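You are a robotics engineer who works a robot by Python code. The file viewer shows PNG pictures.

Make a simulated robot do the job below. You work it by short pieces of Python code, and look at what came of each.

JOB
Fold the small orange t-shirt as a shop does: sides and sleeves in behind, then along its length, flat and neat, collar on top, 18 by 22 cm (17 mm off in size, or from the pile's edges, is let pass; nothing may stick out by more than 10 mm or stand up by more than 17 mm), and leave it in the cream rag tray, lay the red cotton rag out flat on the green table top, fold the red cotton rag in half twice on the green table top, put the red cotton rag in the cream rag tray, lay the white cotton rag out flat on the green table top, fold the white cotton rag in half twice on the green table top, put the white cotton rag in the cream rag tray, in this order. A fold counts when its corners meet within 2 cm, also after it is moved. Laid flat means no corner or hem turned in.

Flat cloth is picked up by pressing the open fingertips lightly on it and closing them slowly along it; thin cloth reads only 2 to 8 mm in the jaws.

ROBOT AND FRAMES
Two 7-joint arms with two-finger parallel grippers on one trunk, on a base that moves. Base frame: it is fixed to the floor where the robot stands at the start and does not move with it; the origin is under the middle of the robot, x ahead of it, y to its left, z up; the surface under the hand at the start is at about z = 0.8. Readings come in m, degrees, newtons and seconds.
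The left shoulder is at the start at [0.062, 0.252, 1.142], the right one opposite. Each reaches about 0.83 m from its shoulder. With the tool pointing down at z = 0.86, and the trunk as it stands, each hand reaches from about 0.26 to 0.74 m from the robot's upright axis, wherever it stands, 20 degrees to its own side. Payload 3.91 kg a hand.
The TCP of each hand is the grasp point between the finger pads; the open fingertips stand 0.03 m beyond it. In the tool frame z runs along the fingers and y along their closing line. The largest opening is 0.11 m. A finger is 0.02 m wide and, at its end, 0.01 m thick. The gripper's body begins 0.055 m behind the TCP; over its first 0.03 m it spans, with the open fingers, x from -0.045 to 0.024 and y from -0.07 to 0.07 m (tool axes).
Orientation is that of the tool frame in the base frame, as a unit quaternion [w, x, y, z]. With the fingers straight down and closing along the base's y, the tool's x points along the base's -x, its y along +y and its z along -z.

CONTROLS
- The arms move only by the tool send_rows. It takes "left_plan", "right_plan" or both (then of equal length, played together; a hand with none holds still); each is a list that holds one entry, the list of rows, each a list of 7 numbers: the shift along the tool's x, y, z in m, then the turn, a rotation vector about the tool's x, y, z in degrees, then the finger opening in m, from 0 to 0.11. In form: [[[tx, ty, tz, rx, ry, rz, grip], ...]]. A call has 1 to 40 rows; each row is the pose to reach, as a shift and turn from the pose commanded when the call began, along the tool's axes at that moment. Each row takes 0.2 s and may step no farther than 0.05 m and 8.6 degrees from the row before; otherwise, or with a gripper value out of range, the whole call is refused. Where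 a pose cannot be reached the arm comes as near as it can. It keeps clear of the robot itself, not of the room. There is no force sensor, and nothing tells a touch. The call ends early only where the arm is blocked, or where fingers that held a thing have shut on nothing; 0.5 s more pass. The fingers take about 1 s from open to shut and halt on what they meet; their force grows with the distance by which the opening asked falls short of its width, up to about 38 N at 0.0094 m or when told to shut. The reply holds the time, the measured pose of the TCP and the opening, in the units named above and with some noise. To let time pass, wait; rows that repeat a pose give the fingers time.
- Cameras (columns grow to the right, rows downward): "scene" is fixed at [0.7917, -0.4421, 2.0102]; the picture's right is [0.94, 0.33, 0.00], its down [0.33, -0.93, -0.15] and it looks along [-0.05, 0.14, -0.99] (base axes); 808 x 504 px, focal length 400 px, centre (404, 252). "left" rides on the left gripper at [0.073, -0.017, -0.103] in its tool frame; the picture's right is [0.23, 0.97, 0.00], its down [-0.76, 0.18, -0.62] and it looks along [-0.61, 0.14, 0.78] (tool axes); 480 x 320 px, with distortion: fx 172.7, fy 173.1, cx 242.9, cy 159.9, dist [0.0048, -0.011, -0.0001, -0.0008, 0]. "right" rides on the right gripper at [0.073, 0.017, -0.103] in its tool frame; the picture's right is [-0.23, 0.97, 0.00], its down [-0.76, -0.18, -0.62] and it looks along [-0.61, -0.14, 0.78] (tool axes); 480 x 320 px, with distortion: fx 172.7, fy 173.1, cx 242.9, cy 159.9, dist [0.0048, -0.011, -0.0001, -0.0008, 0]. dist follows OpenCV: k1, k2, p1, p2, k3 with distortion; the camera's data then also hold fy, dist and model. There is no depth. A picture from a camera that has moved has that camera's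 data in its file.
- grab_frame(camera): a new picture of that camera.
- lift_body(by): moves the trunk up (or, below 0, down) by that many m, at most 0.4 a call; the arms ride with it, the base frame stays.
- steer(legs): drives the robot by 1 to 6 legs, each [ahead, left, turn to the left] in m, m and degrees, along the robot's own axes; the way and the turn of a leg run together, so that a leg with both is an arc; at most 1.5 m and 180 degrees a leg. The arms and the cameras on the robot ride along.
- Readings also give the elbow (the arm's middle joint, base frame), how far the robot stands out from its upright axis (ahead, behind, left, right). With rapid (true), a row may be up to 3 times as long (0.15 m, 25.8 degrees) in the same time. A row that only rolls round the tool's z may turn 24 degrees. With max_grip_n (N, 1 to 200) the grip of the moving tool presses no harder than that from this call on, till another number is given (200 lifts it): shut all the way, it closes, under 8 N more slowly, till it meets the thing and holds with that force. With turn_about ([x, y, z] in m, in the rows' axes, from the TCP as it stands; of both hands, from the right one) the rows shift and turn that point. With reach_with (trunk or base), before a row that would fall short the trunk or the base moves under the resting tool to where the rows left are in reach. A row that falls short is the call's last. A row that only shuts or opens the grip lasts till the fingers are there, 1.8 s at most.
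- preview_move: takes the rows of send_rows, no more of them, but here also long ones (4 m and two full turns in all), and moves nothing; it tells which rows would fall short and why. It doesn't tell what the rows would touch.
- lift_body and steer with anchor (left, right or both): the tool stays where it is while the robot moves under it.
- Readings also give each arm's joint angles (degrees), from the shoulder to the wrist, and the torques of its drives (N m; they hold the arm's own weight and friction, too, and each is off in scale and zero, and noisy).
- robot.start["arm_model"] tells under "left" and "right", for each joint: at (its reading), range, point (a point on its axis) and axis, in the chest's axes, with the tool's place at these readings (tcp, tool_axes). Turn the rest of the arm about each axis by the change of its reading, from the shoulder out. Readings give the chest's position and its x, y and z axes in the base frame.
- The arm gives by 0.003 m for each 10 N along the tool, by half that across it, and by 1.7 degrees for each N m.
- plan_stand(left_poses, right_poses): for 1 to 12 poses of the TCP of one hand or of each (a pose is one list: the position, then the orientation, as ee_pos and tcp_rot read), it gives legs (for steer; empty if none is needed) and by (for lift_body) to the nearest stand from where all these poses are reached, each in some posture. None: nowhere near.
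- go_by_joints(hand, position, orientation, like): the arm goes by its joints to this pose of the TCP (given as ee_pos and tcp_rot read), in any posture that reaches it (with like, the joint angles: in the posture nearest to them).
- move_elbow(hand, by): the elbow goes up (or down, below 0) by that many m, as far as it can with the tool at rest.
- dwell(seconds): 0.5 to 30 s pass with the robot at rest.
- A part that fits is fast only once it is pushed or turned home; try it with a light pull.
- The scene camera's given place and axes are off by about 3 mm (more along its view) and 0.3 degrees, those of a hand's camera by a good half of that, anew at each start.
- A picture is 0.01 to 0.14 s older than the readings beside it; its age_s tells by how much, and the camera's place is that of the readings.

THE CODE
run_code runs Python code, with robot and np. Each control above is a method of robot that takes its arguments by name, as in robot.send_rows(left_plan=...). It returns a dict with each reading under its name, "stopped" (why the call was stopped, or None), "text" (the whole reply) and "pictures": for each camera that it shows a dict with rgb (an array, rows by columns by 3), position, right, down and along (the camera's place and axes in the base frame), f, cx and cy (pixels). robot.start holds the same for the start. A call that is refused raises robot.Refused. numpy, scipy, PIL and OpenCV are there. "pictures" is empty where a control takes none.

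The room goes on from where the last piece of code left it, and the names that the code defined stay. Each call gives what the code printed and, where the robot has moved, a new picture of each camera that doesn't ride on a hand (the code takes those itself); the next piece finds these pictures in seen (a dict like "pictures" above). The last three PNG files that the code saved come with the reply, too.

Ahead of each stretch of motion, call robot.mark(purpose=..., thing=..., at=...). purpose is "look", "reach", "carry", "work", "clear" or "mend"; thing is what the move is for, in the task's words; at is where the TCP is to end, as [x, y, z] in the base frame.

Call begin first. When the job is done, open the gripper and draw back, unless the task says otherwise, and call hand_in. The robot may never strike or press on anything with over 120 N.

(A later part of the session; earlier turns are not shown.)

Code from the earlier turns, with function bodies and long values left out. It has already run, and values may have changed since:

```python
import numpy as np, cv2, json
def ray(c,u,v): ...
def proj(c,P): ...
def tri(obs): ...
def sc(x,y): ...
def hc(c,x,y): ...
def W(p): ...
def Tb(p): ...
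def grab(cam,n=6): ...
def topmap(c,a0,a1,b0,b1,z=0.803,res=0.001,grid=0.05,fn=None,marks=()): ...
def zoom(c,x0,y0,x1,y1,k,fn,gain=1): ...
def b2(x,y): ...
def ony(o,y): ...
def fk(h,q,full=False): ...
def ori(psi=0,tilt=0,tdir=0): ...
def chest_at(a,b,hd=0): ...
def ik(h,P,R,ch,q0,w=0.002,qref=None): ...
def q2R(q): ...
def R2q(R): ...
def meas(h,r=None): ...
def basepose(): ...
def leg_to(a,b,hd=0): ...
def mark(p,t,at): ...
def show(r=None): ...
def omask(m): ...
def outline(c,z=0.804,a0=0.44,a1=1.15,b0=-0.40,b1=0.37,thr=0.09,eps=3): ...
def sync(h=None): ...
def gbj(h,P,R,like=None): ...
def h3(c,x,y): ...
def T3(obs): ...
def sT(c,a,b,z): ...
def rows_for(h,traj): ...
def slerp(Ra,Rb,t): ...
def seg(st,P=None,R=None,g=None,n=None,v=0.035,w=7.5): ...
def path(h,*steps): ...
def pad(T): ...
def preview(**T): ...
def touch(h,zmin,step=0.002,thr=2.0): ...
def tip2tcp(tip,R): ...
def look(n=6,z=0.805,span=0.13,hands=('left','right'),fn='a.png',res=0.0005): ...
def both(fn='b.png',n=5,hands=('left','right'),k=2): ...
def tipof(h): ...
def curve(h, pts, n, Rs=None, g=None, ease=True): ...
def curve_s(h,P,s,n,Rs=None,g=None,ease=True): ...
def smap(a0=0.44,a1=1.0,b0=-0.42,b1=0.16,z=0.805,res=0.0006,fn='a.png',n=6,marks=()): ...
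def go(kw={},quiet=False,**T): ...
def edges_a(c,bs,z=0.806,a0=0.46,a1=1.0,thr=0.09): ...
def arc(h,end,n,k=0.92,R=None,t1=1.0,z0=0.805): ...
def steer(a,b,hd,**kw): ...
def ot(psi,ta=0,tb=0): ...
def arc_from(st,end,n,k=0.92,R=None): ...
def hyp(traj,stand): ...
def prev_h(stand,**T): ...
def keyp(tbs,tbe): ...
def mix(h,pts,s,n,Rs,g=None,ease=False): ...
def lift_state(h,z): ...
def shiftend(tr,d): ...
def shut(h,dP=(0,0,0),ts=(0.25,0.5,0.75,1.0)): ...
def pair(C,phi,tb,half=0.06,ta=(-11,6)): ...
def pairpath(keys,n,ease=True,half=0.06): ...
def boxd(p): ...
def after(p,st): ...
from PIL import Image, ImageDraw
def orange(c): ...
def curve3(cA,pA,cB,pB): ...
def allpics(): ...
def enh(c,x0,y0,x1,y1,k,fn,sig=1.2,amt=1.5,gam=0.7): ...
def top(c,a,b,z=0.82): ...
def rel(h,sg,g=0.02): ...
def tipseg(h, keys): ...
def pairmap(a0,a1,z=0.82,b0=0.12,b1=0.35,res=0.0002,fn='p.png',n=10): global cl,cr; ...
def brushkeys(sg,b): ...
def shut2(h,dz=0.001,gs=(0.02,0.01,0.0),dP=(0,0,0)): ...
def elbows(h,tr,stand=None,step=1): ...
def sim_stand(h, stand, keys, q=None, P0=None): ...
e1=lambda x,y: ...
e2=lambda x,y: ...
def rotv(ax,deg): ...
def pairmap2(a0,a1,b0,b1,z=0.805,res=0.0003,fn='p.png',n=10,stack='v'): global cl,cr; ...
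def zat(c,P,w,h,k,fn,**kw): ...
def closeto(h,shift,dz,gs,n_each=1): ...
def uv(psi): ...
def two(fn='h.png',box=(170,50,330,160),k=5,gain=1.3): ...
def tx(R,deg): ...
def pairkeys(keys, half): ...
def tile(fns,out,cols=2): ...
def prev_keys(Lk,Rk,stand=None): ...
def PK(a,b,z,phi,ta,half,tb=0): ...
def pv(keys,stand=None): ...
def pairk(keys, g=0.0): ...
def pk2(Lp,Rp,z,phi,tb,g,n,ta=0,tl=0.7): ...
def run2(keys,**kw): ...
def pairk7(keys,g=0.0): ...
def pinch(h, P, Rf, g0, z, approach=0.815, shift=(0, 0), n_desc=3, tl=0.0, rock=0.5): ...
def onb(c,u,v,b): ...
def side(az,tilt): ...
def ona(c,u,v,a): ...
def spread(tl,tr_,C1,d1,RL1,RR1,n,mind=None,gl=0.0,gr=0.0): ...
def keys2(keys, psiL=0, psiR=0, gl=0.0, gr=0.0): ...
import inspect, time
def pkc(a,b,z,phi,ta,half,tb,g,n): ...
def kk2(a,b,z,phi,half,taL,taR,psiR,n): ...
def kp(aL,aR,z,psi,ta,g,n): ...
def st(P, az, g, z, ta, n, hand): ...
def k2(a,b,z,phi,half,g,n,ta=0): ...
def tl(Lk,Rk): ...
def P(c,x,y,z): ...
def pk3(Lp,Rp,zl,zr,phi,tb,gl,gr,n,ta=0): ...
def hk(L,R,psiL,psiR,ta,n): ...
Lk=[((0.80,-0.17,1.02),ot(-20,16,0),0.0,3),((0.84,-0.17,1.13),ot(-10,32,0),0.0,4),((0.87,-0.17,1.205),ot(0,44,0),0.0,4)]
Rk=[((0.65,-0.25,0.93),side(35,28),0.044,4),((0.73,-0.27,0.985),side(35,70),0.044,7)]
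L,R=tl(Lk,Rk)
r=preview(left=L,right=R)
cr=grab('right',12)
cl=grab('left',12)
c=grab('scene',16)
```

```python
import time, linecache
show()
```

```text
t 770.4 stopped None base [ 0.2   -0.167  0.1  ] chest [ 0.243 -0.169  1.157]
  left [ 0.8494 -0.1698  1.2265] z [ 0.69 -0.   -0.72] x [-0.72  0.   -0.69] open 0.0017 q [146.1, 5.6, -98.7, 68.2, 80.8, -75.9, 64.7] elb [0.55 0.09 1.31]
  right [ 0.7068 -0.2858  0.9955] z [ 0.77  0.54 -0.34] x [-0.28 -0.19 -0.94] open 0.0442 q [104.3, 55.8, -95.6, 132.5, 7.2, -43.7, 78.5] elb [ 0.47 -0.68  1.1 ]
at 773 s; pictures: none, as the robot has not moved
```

```python
cr=grab('right',8); cl=grab('left',8); cs=grab('scene',8)
im=cr['rgb'][::-1,::-1]
Image.fromarray(im).resize((1440,960),Image.BICUBIC).save('a.png')
Image.fromarray(cl['rgb']).resize((1440,960),Image.BICUBIC).save('b.png')
topmap(cs,0.70,1.05,-0.36,0.02,z=0.955,res=0.0004,fn='c.png')
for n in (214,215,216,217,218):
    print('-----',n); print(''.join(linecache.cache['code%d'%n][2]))
```

```text
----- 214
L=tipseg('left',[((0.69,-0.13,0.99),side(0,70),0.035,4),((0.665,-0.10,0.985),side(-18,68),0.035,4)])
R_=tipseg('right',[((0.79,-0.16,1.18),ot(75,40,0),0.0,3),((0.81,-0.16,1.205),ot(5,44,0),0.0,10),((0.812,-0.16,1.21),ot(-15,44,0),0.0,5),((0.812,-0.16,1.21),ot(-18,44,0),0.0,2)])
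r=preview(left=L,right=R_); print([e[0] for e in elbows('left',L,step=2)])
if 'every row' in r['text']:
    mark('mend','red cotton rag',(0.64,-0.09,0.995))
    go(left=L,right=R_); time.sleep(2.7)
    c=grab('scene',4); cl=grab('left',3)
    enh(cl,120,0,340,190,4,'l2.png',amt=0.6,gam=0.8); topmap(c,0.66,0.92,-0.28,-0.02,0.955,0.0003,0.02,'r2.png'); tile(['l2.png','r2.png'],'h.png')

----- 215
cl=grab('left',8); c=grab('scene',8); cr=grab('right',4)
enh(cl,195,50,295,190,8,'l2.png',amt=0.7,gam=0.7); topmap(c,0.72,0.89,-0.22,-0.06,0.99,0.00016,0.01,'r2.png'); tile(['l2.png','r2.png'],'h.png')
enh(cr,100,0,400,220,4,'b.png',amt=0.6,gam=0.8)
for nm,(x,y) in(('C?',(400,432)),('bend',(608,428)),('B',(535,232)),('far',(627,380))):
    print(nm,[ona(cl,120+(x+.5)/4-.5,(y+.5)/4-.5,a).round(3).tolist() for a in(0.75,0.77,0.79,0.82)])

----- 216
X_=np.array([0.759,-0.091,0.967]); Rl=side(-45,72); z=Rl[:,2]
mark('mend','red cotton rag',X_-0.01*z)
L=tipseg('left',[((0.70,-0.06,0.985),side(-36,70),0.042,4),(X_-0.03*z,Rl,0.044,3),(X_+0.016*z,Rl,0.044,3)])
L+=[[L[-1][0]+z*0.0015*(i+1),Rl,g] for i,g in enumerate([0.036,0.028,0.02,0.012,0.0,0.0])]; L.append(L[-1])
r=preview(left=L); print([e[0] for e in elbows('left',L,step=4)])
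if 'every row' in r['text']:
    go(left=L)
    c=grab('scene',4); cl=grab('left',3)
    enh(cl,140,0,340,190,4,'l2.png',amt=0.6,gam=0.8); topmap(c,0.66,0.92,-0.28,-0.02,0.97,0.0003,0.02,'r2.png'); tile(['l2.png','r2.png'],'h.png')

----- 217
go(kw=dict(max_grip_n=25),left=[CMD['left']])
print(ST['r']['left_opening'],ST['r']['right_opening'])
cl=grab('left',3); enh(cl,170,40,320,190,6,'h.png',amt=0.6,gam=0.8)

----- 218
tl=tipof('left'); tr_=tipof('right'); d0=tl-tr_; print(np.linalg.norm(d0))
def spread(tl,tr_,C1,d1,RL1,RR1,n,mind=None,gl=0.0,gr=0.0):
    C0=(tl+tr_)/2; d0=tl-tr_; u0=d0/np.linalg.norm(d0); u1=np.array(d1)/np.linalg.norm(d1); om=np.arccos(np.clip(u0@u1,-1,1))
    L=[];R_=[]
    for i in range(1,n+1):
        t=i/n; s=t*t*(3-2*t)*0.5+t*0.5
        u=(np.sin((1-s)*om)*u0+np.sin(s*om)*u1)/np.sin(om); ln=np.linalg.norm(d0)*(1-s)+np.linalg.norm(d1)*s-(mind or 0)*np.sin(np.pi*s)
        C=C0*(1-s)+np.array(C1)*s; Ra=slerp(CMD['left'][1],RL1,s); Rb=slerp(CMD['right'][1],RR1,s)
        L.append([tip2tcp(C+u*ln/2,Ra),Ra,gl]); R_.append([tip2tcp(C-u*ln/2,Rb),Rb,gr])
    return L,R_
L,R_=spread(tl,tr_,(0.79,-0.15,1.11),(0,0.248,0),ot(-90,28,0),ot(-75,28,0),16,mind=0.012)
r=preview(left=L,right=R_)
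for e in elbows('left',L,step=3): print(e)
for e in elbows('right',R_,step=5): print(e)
at 773 s; pictures: a.png, b.png, c.png
```

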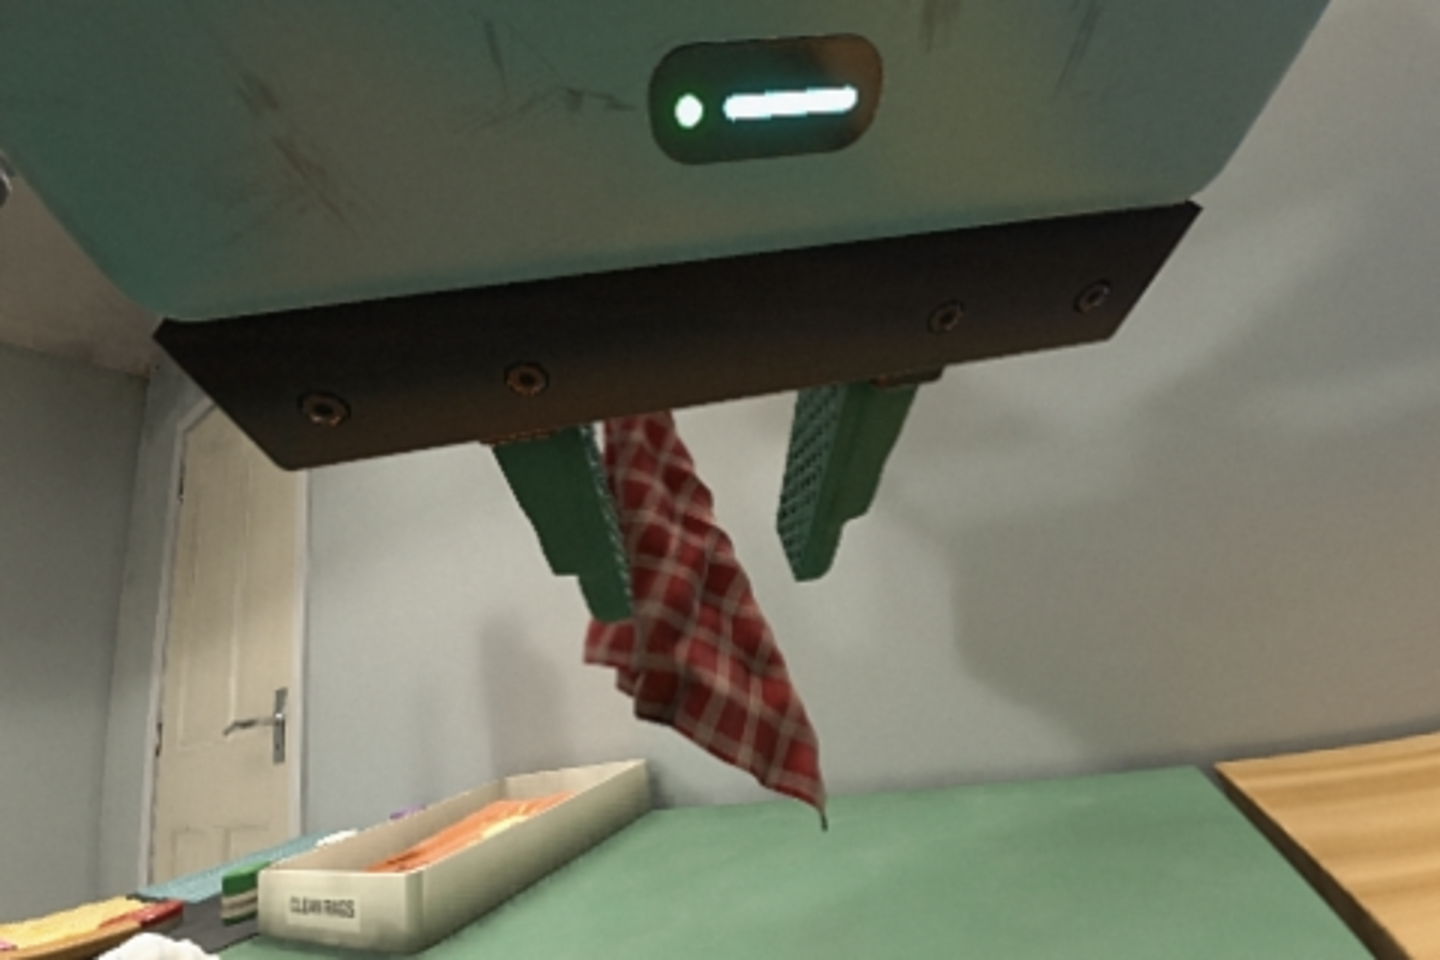

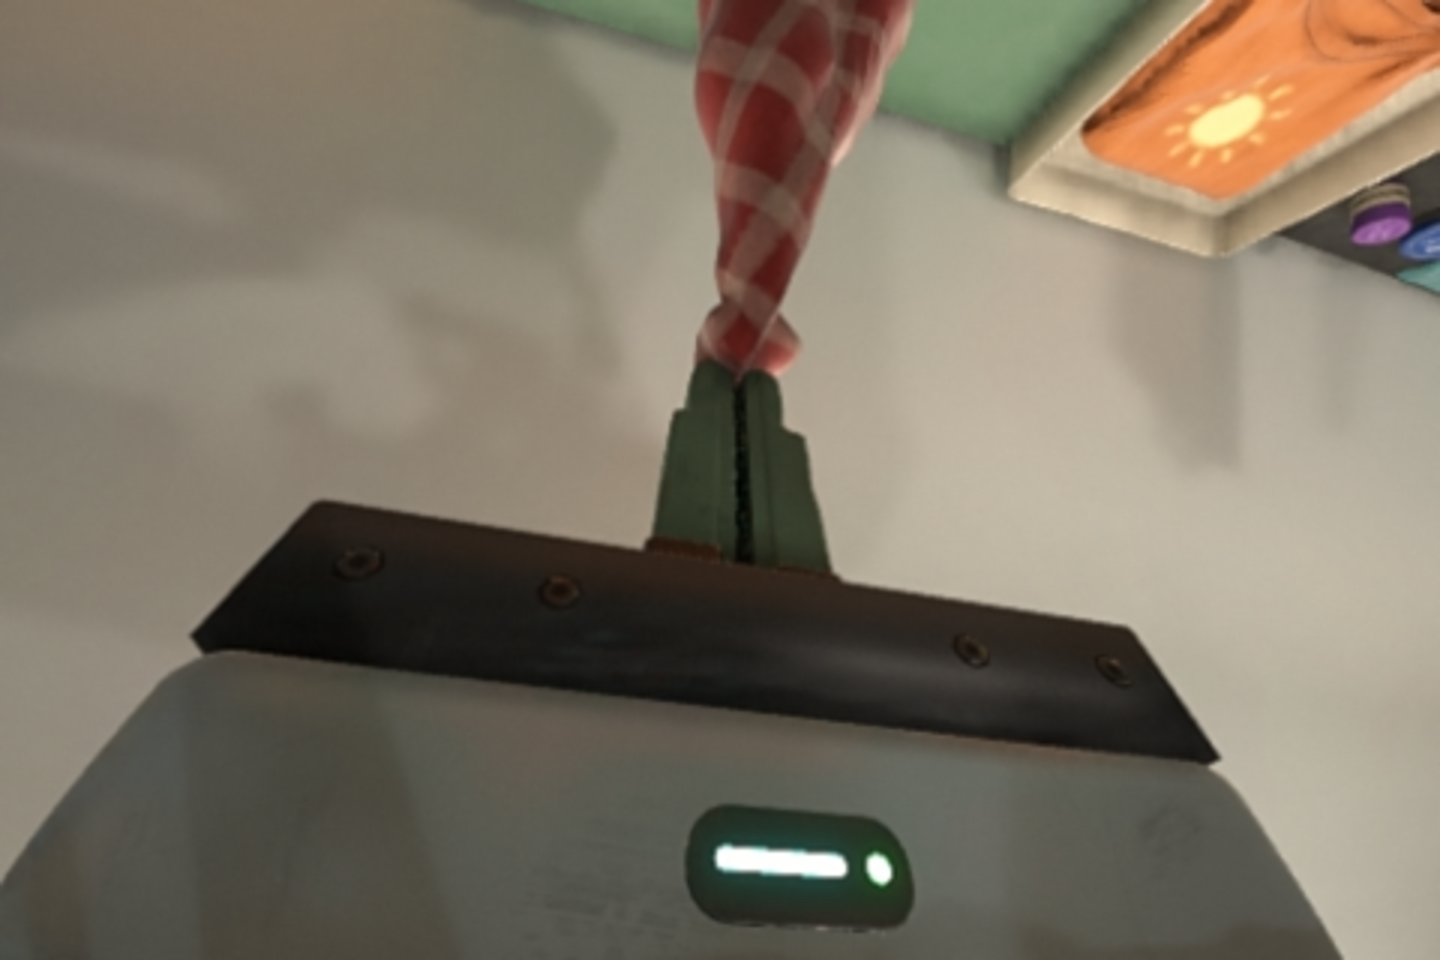

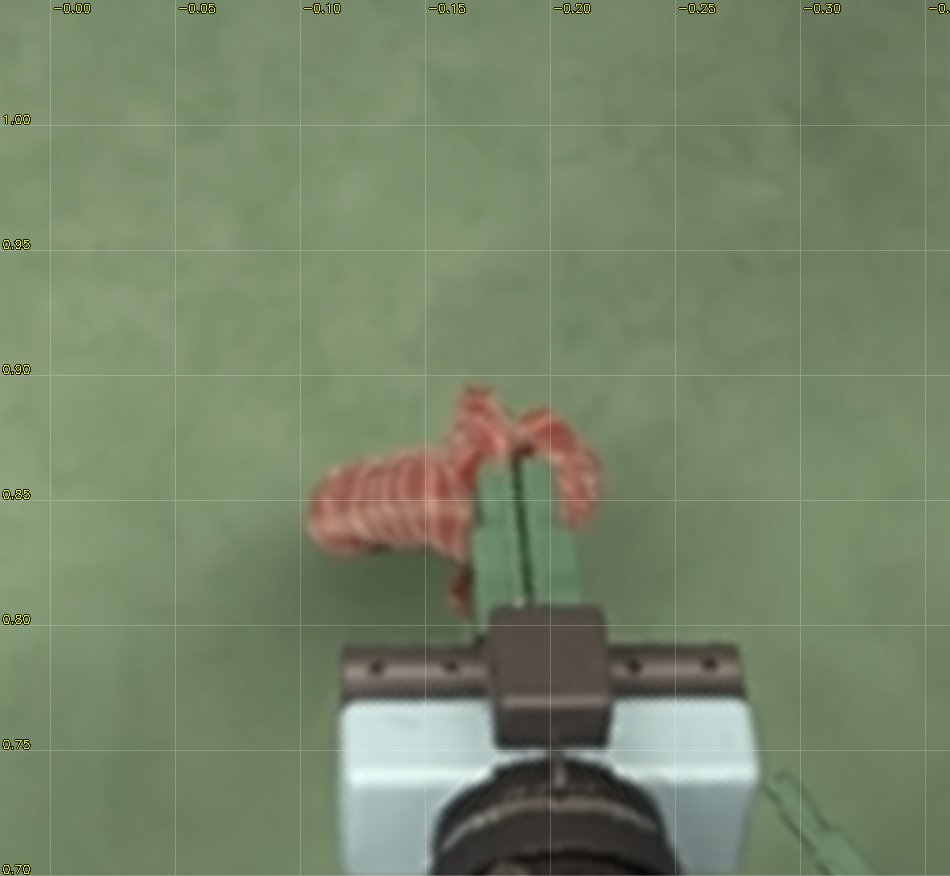

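```python
cr=grab('right',16); cl=grab('left',12); cs=grab('scene',12)
c2=dict(cr); c2['rgb']=cr['rgb'][::-1,::-1].copy()
enh(c2,180,125,290,285,7,'a.png',amt=0.8,gam=0.65)
enh(cl,210,0,330,135,7,'b.png',amt=0.6,gam=0.7)
topmap(cs,0.78,0.92,-0.24,-0.08,z=0.955,res=0.00017,grid=0.01,fn='c.png')
```

```text
at 773 s; pictures: a.png, b.png, c.png
```

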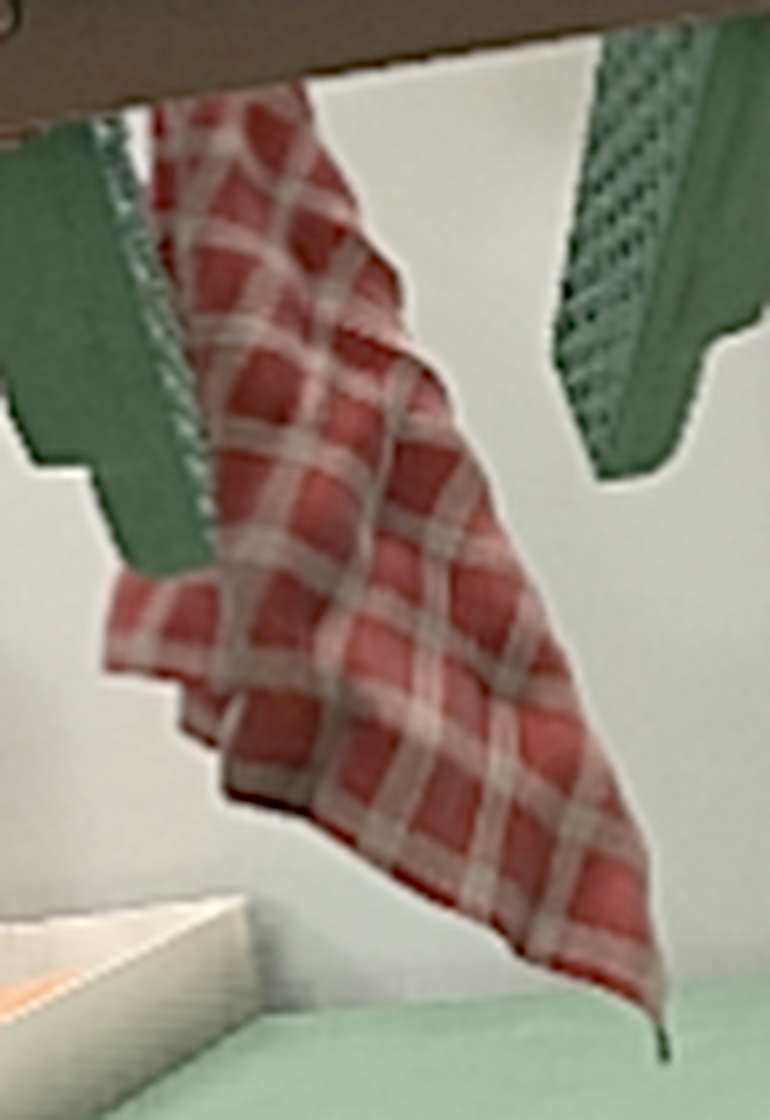

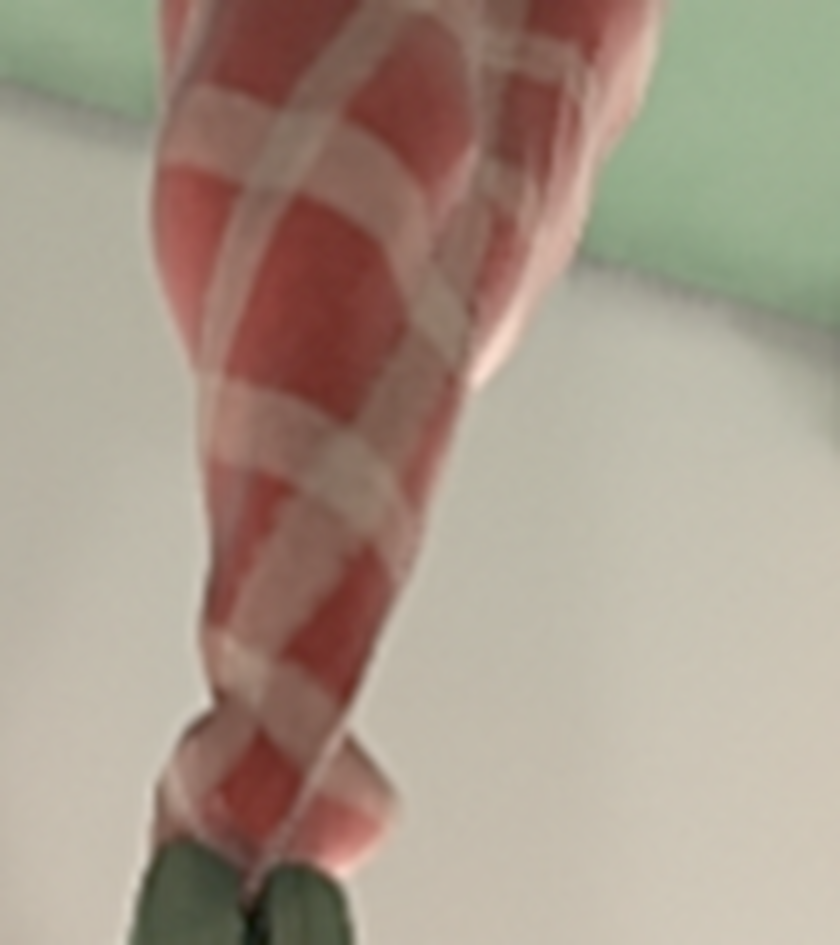

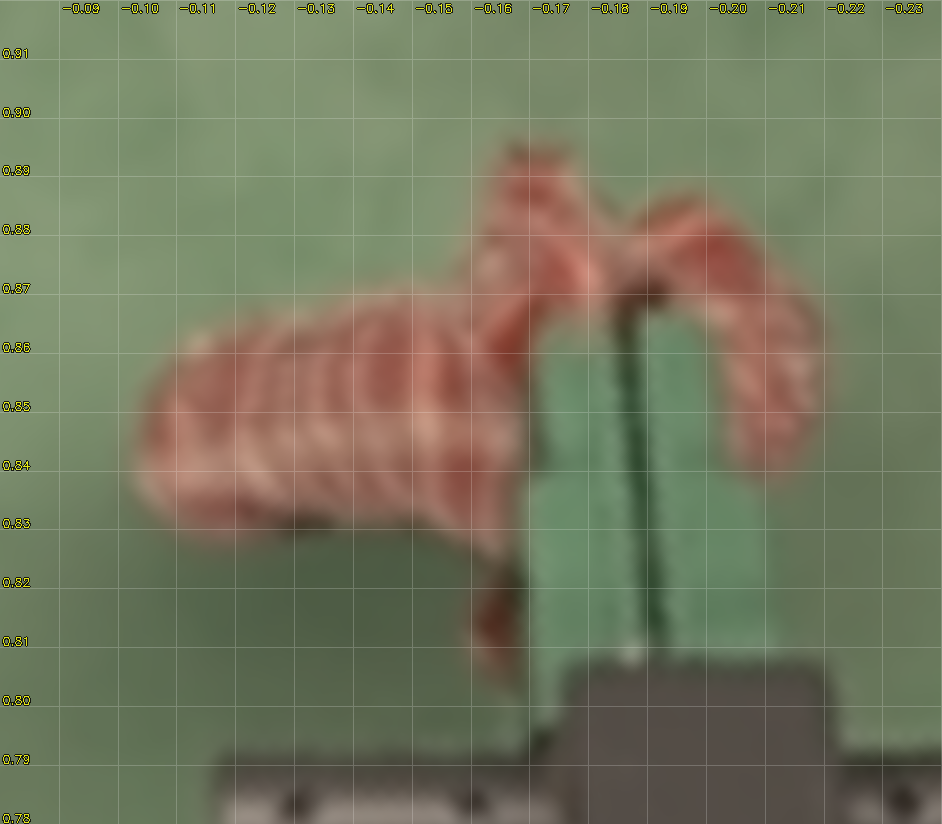

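```python
L=tipseg('left',[((0.865,-0.17,1.207),ot(-50,42,0),0.0,9),((0.86,-0.17,1.21),ot(-100,40,0),0.0,10),((0.86,-0.17,1.21),ot(-103,40,0),0.0,2)])
r=preview(left=L); print([e for e in elbows('left',L,step=4)])
if 'every row' in r['text']:
    mark('mend','red cotton rag',(0.84,-0.17,1.23))
    go(left=L); time.sleep(2.7)
    cr=grab('right',10); cs=grab('scene',8); cl=grab('left',6)
    c2=dict(cr); c2['rgb']=cr['rgb'][::-1,::-1].copy()
    enh(c2,170,125,300,285,6,'a.png',amt=0.8,gam=0.65)
    topmap(cs,0.76,0.95,-0.27,-0.07,z=0.955,res=0.0002,grid=0.01,fn='c.png')
    enh(cl,140,0,380,200,4,'b.png',amt=0.6,gam=0.7)
```

```text
every row is in reach
[([0.55, 0.08, 1.31], 0, [147, 5, -98, 67, 82, -76, 58]), ([0.55, 0.08, 1.31], 0, [148, 5, -99, 67, 83, -77, 36]), ([0.55, 0.08, 1.31], 0, [148, 4, -99, 66, 84, -77, 13]), ([0.55, 0.08, 1.32], 0, [148, 4, -99, 65, 86, -77, -8]), ([0.55, 0.08, 1.32], 0, [149, 4, -99, 65, 87, -78, -29]), ([0.55, 0.08, 1.32], 0, [149, 4, -99, 64, 87, -78, -42]), ([0.55, 0.08, 1.32], 0, [149, 4, -99, 64, 87, -78, -42])]
left t 777.6 tip [ 0.8607 -0.1701  1.2097] err mm [ 0.7 -0.1 -0.3] deg [ 0.  -0.   0.1] open 0.0017 q [147   5 -98  65  86 -78 -41] tq [19.95, 4.21, 6.0, -3.22]
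at 778 s; pictures: scene, a.png, c.png, b.png
```

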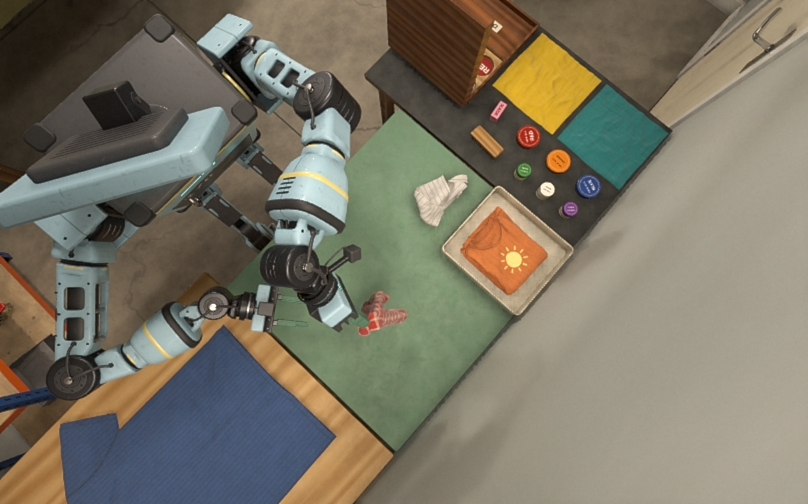

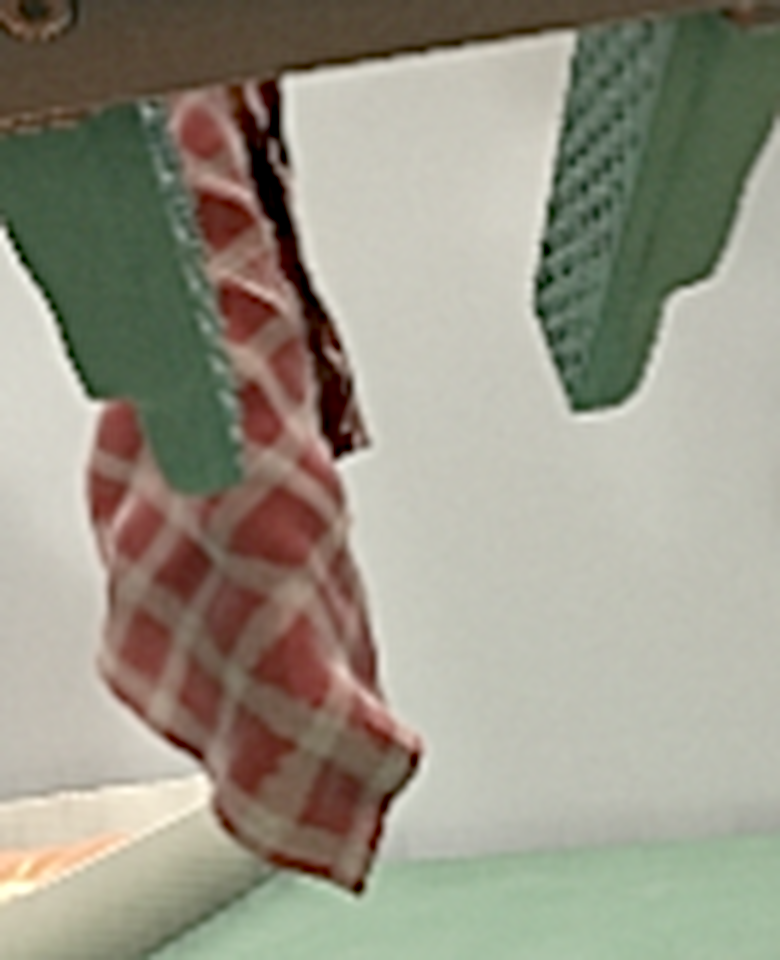

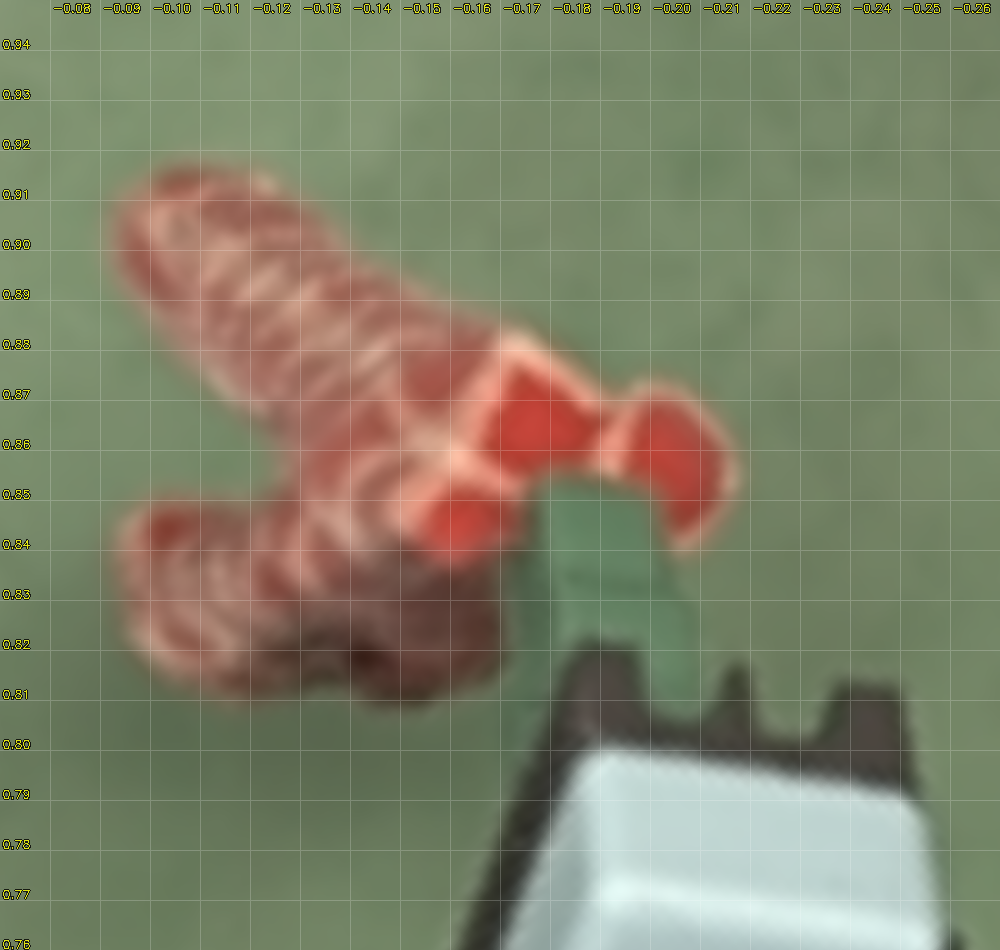

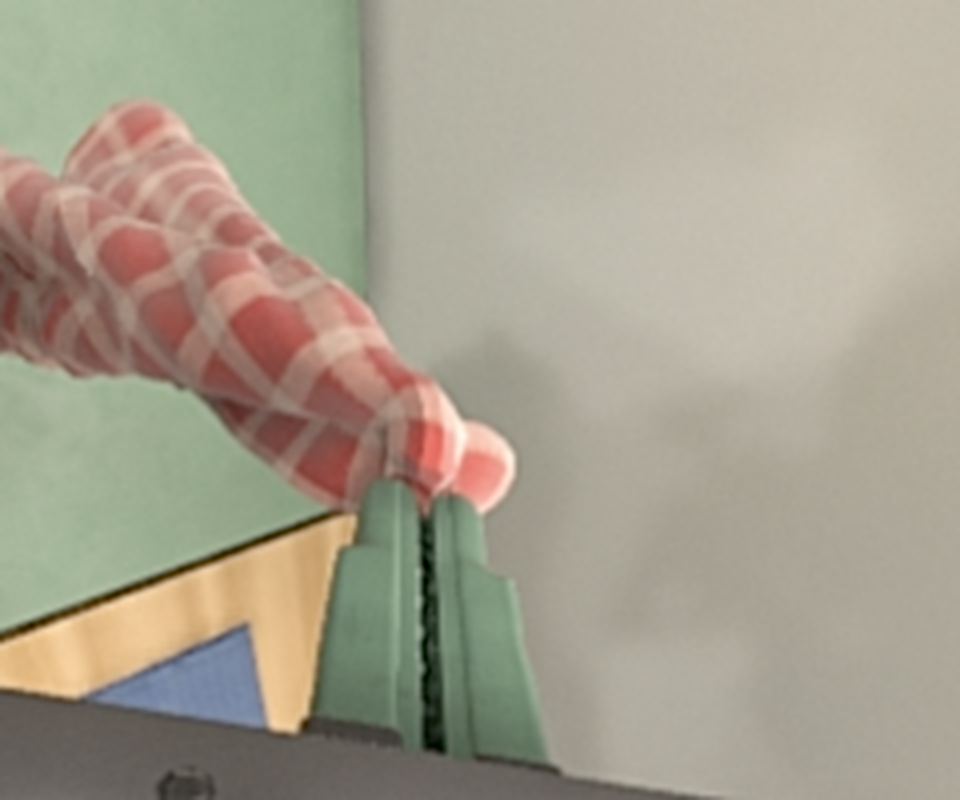

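```python
cr=grab('right',20); cs=grab('scene',10); cl=grab('left',10)
c2=dict(cr); c2['rgb']=cr['rgb'][::-1,::-1].copy()
enh(c2,190,135,250,235,10,'a.png',amt=0.6,gam=0.45)
def unflip(x,y,x0,y0,k): 
    u=x0+(x+.5)/k-.5; v=y0+(y+.5)/k-.5
    return 479-u,319-v
u,v=unflip(370,445,170,125,6)
print(u,v,[ona(cr,u,v,a).round(3).tolist() for a in(0.82,0.84,0.86,0.88,0.90)])
u,v=unflip(360,890,170,125,6)
print(u,v,[ona(cr,u,v,a).round(3).tolist() for a in(0.80,0.82,0.84,0.86,0.88,0.90)])
enh(cl,60,0,300,170,4,'b.png',amt=0.6,gam=0.6)
print(Tb(np.array(cl['position'])))
```

```text
247.75 120.25 [[0.82, -0.209, 0.986], [0.84, -0.197, 0.988], [0.86, -0.185, 0.991], [0.88, -0.173, 0.993], [0.9, -0.162, 0.995]]
249.41666666666666 46.08333333333337 [[0.8, -0.197, 0.898], [0.82, -0.183, 0.891], [0.84, -0.168, 0.885], [0.86, -0.154, 0.879], [0.88, -0.14, 0.872], [0.9, -0.125, 0.866]]
[ 0.7741 -0.0958  1.3116]
at 778 s; pictures: a.png, b.png
```

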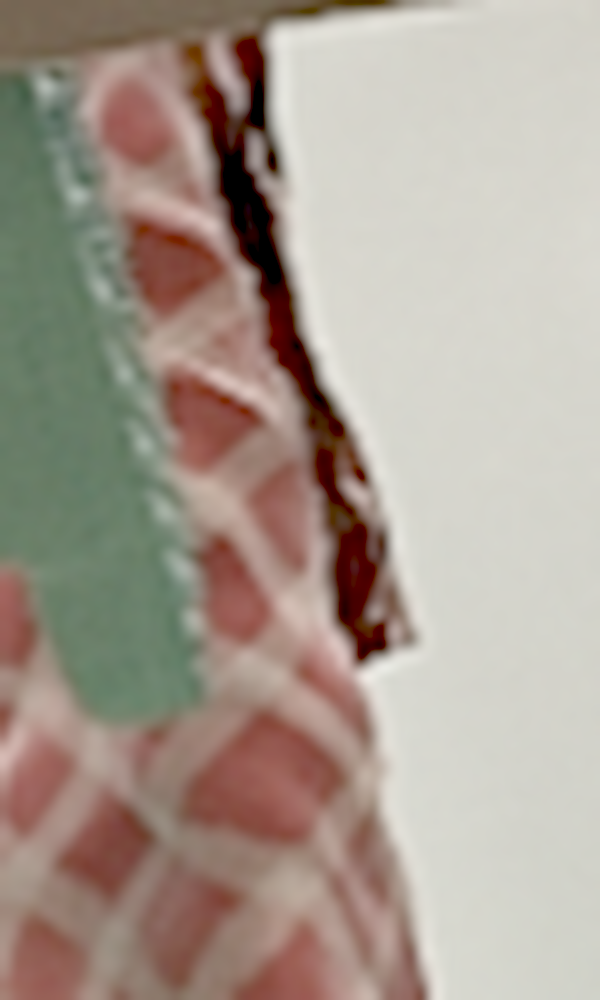

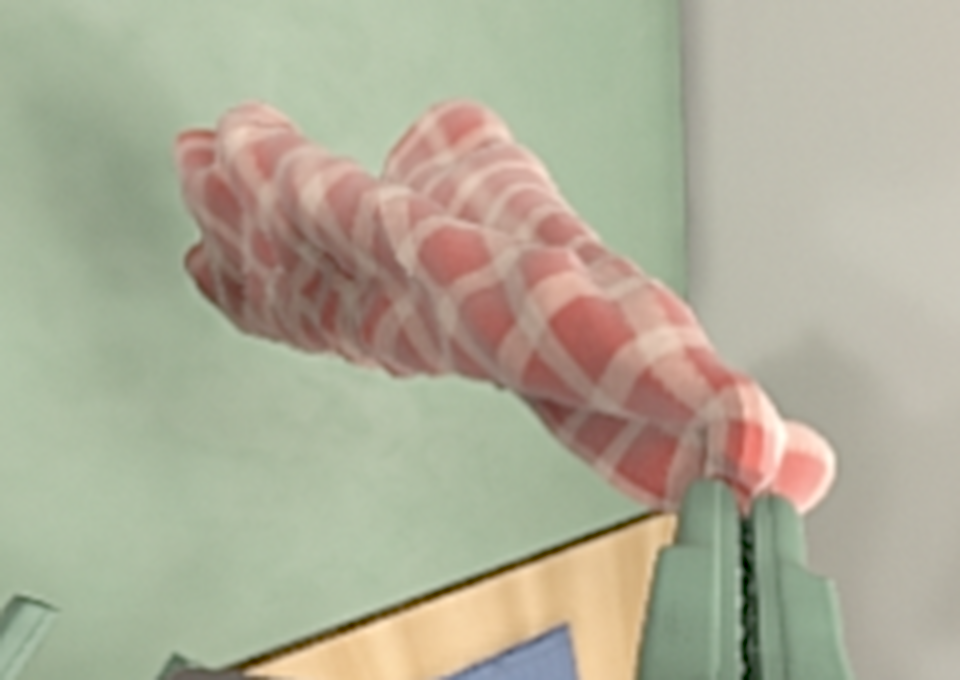

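```python
cr0=cr
R_=tipseg('right',[((0.79,-0.275,0.995),side(55,72),0.044,4),((0.835,-0.255,0.998),side(70,72),0.044,4)])
r=preview(right=R_); print([e for e in elbows('right',R_,step=4)])
if 'every row' in r['text']:
    mark('mend','red cotton rag',(0.825,-0.28,1.005))
    go(right=R_); time.sleep(1.0)
    cr=grab('right',14); cs=grab('scene',8)
    c2=dict(cr); c2['rgb']=cr['rgb'][::-1,::-1].copy()
    enh(c2,170,125,310,290,6,'a.png',amt=0.7,gam=0.55)
    topmap(cs,0.76,0.95,-0.30,-0.07,z=0.99,res=0.00025,grid=0.01,fn='c.png')
```

```text
every row is in reach
[([0.46, -0.68, 1.11], 0, [108, 58, -97, 128, 12, -33, 74]), ([0.49, -0.66, 1.16], 0, [125, 51, -115, 105, 10, 6, 79]), ([0.53, -0.62, 1.17], 0, [125, 42, -116, 87, 8, 27, 81])]
right t 779.9 tip [ 0.8345 -0.2547  0.9984] err mm [-0.4  0.2  0.3] deg [0.1 0.1 0. ] open 0.0442 q [ 128   39 -124   86   22   28   70] tq [15.47, -0.58, 7.93, -1.8]
at 780 s; pictures: scene, a.png, c.png
```

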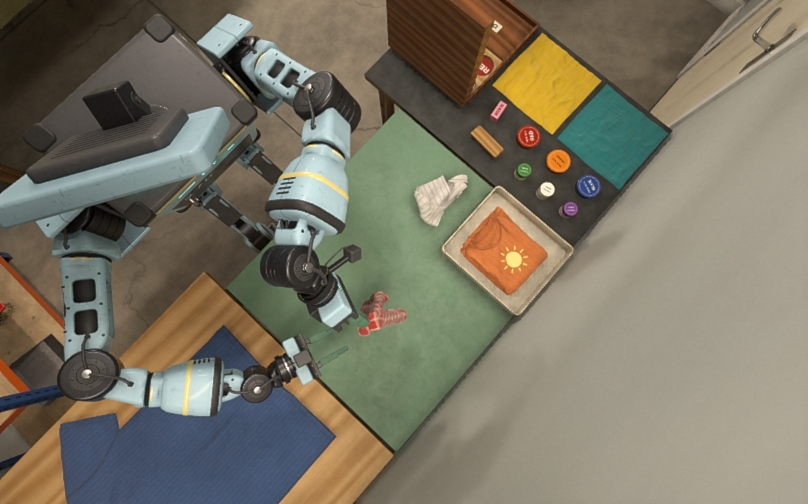

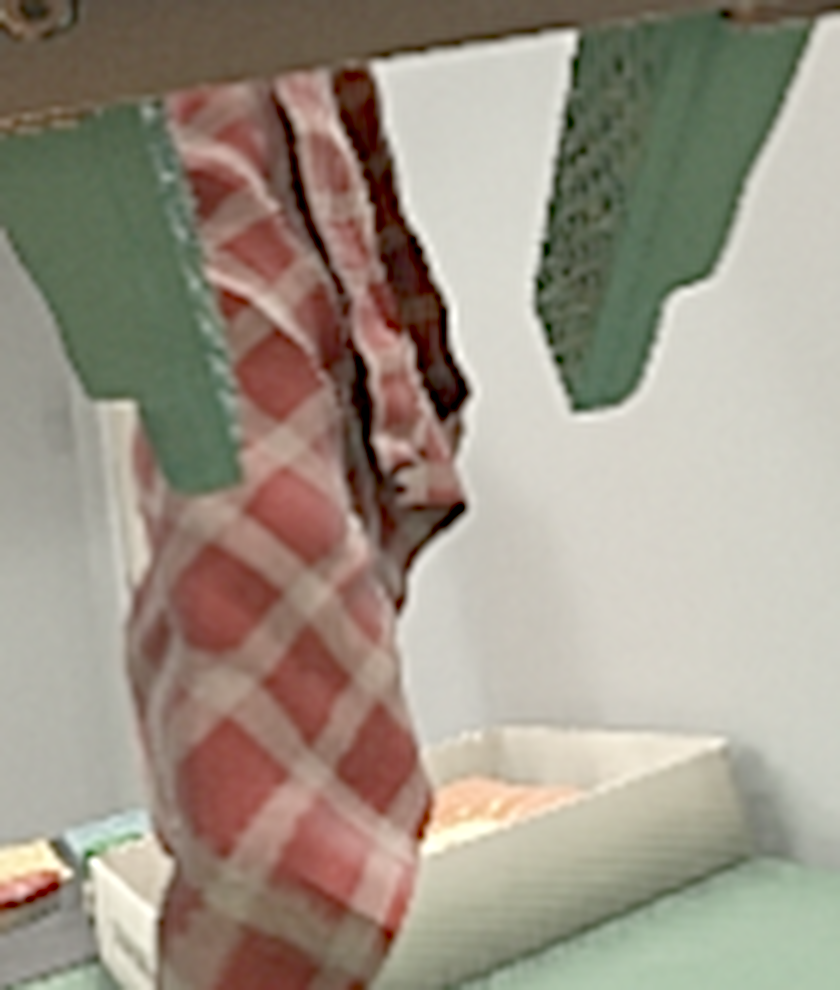

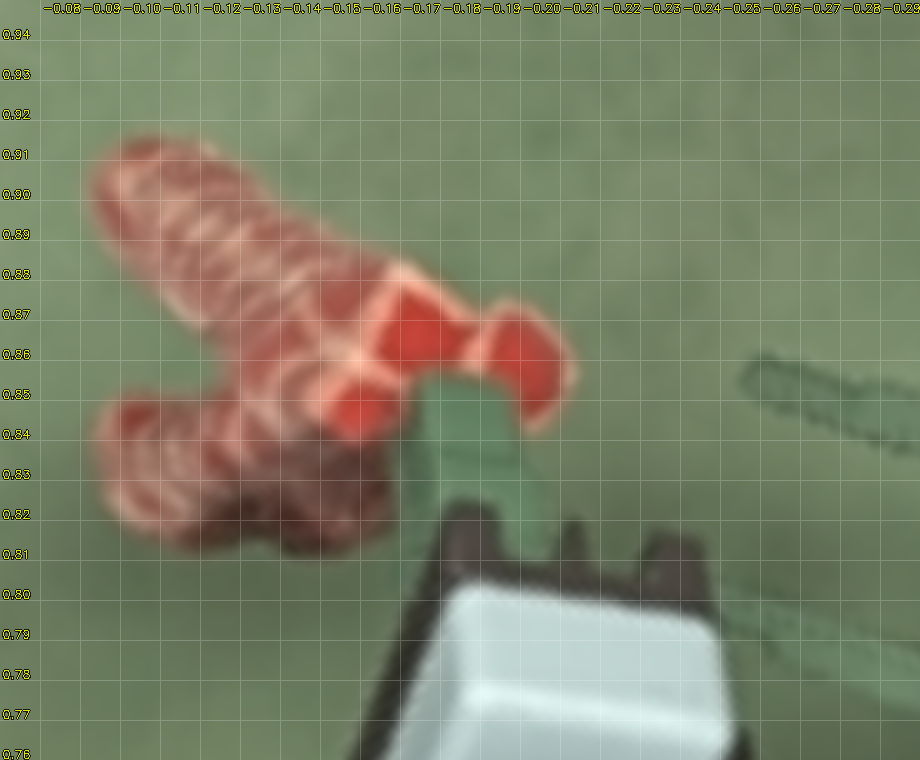

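```python
cr=grab('right',30)
c2=dict(cr); c2['rgb']=cr['rgb'][::-1,::-1].copy()
enh(c2,200,132,265,235,10,'a.png',amt=0.5,gam=0.5)
def tri(c1,p1,c2_,p2):
    o1,d1=ray(c1,*p1); o2,d2=ray(c2_,*p2); o1,d1,o2,d2=map(Tb,(o1,d1,o2,d2))
    t=np.linalg.lstsq(np.stack([d1,-d2],1),o2-o1,rcond=None)[0]; A=o1+t[0]*d1;B=o2+t[1]*d2
    return ((A+B)/2).round(4),round(np.linalg.norm(A-B),4)
p0=unflip(370,445,170,125,6)
for q in((468,395),(465,508),(450,440),(400,610)):
    print(q,tri(cr0,p0,cr,unflip(*q,170,125,6)))
print(Tb(np.array(cr['position'])))
```

```text
(468, 395) (array([ 0.8969, -0.1647,  1.0021]), np.float64(0.0151))
(465, 508) (array([ 0.8859, -0.1703,  0.9883]), np.float64(0.0101))
(450, 440) (array([ 0.8871, -0.1695,  0.9963]), np.float64(0.0055))
(400, 610) (array([ 0.8533, -0.1916,  0.9778]), np.float64(0.0242))
[ 0.7683 -0.389   0.9702]
at 780 s; pictures: a.png
```

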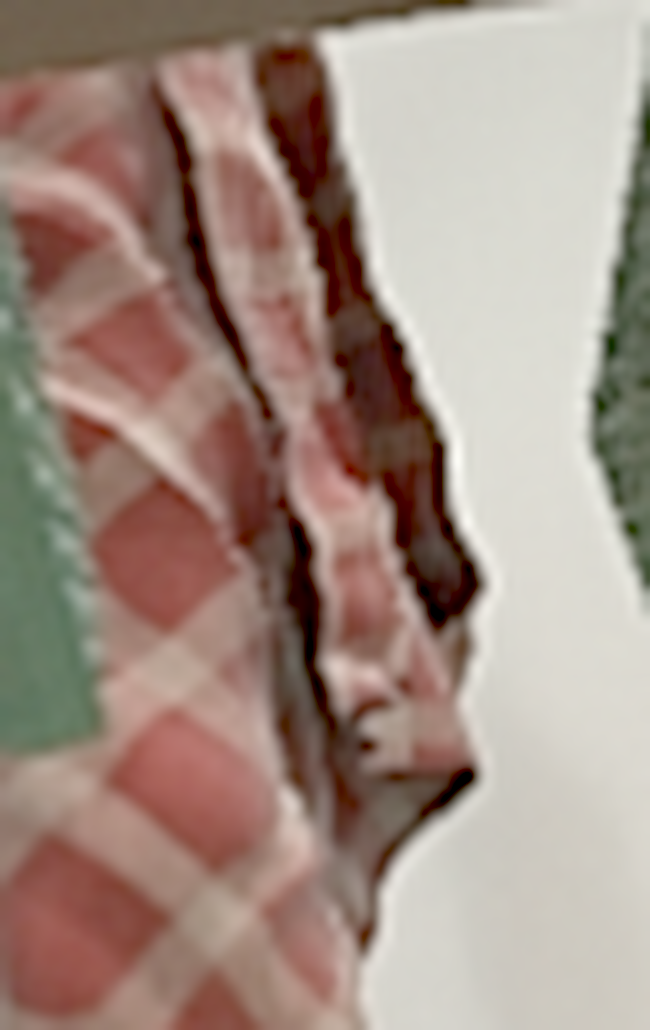

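```python
cr1=cr
L=tipseg('left',[((0.86,-0.17,1.21),ot(-150,40,0),0.0,10),((0.86,-0.17,1.21),ot(-153,40,0),0.0,2)])
r=preview(left=L); print([e for e in elbows('left',L,step=4)])
if 'every row' in r['text']:
    mark('mend','red cotton rag',(0.84,-0.17,1.23))
    go(left=L); time.sleep(2.7)
    cr=grab('right',20); cs=grab('scene',8); cl=grab('left',6)
    c2=dict(cr); c2['rgb']=cr['rgb'][::-1,::-1].copy()
    enh(c2,170,125,310,290,6,'a.png',amt=0.7,gam=0.55)
    topmap(cs,0.76,0.97,-0.30,-0.07,z=0.99,res=0.00025,grid=0.01,fn='c.png')
    enh(cl,100,0,380,220,4,'b.png',amt=0.6,gam=0.7)
```

```text
every row is in reach
[([0.55, 0.08, 1.31], 0, [148, 4, -98, 64, 86, -79, -47]), ([0.55, 0.08, 1.32], 0, [148, 4, -98, 64, 86, -79, -65]), ([0.55, 0.08, 1.32], 0, [148, 4, -98, 64, 87, -79, -84]), ([0.55, 0.08, 1.32], 0, [148, 4, -98, 64, 87, -79, -92])]
left t 782.8 tip [ 0.8606 -0.1698  1.2102] err mm [0.6 0.3 0.2] deg [-0.2  0.2 -0.2] open 0.0017 q [ 148    5 -100   65   88  -77  -92] tq [19.56, 3.88, 6.28, -3.17]
at 783 s; pictures: scene, a.png, c.png, b.png
```

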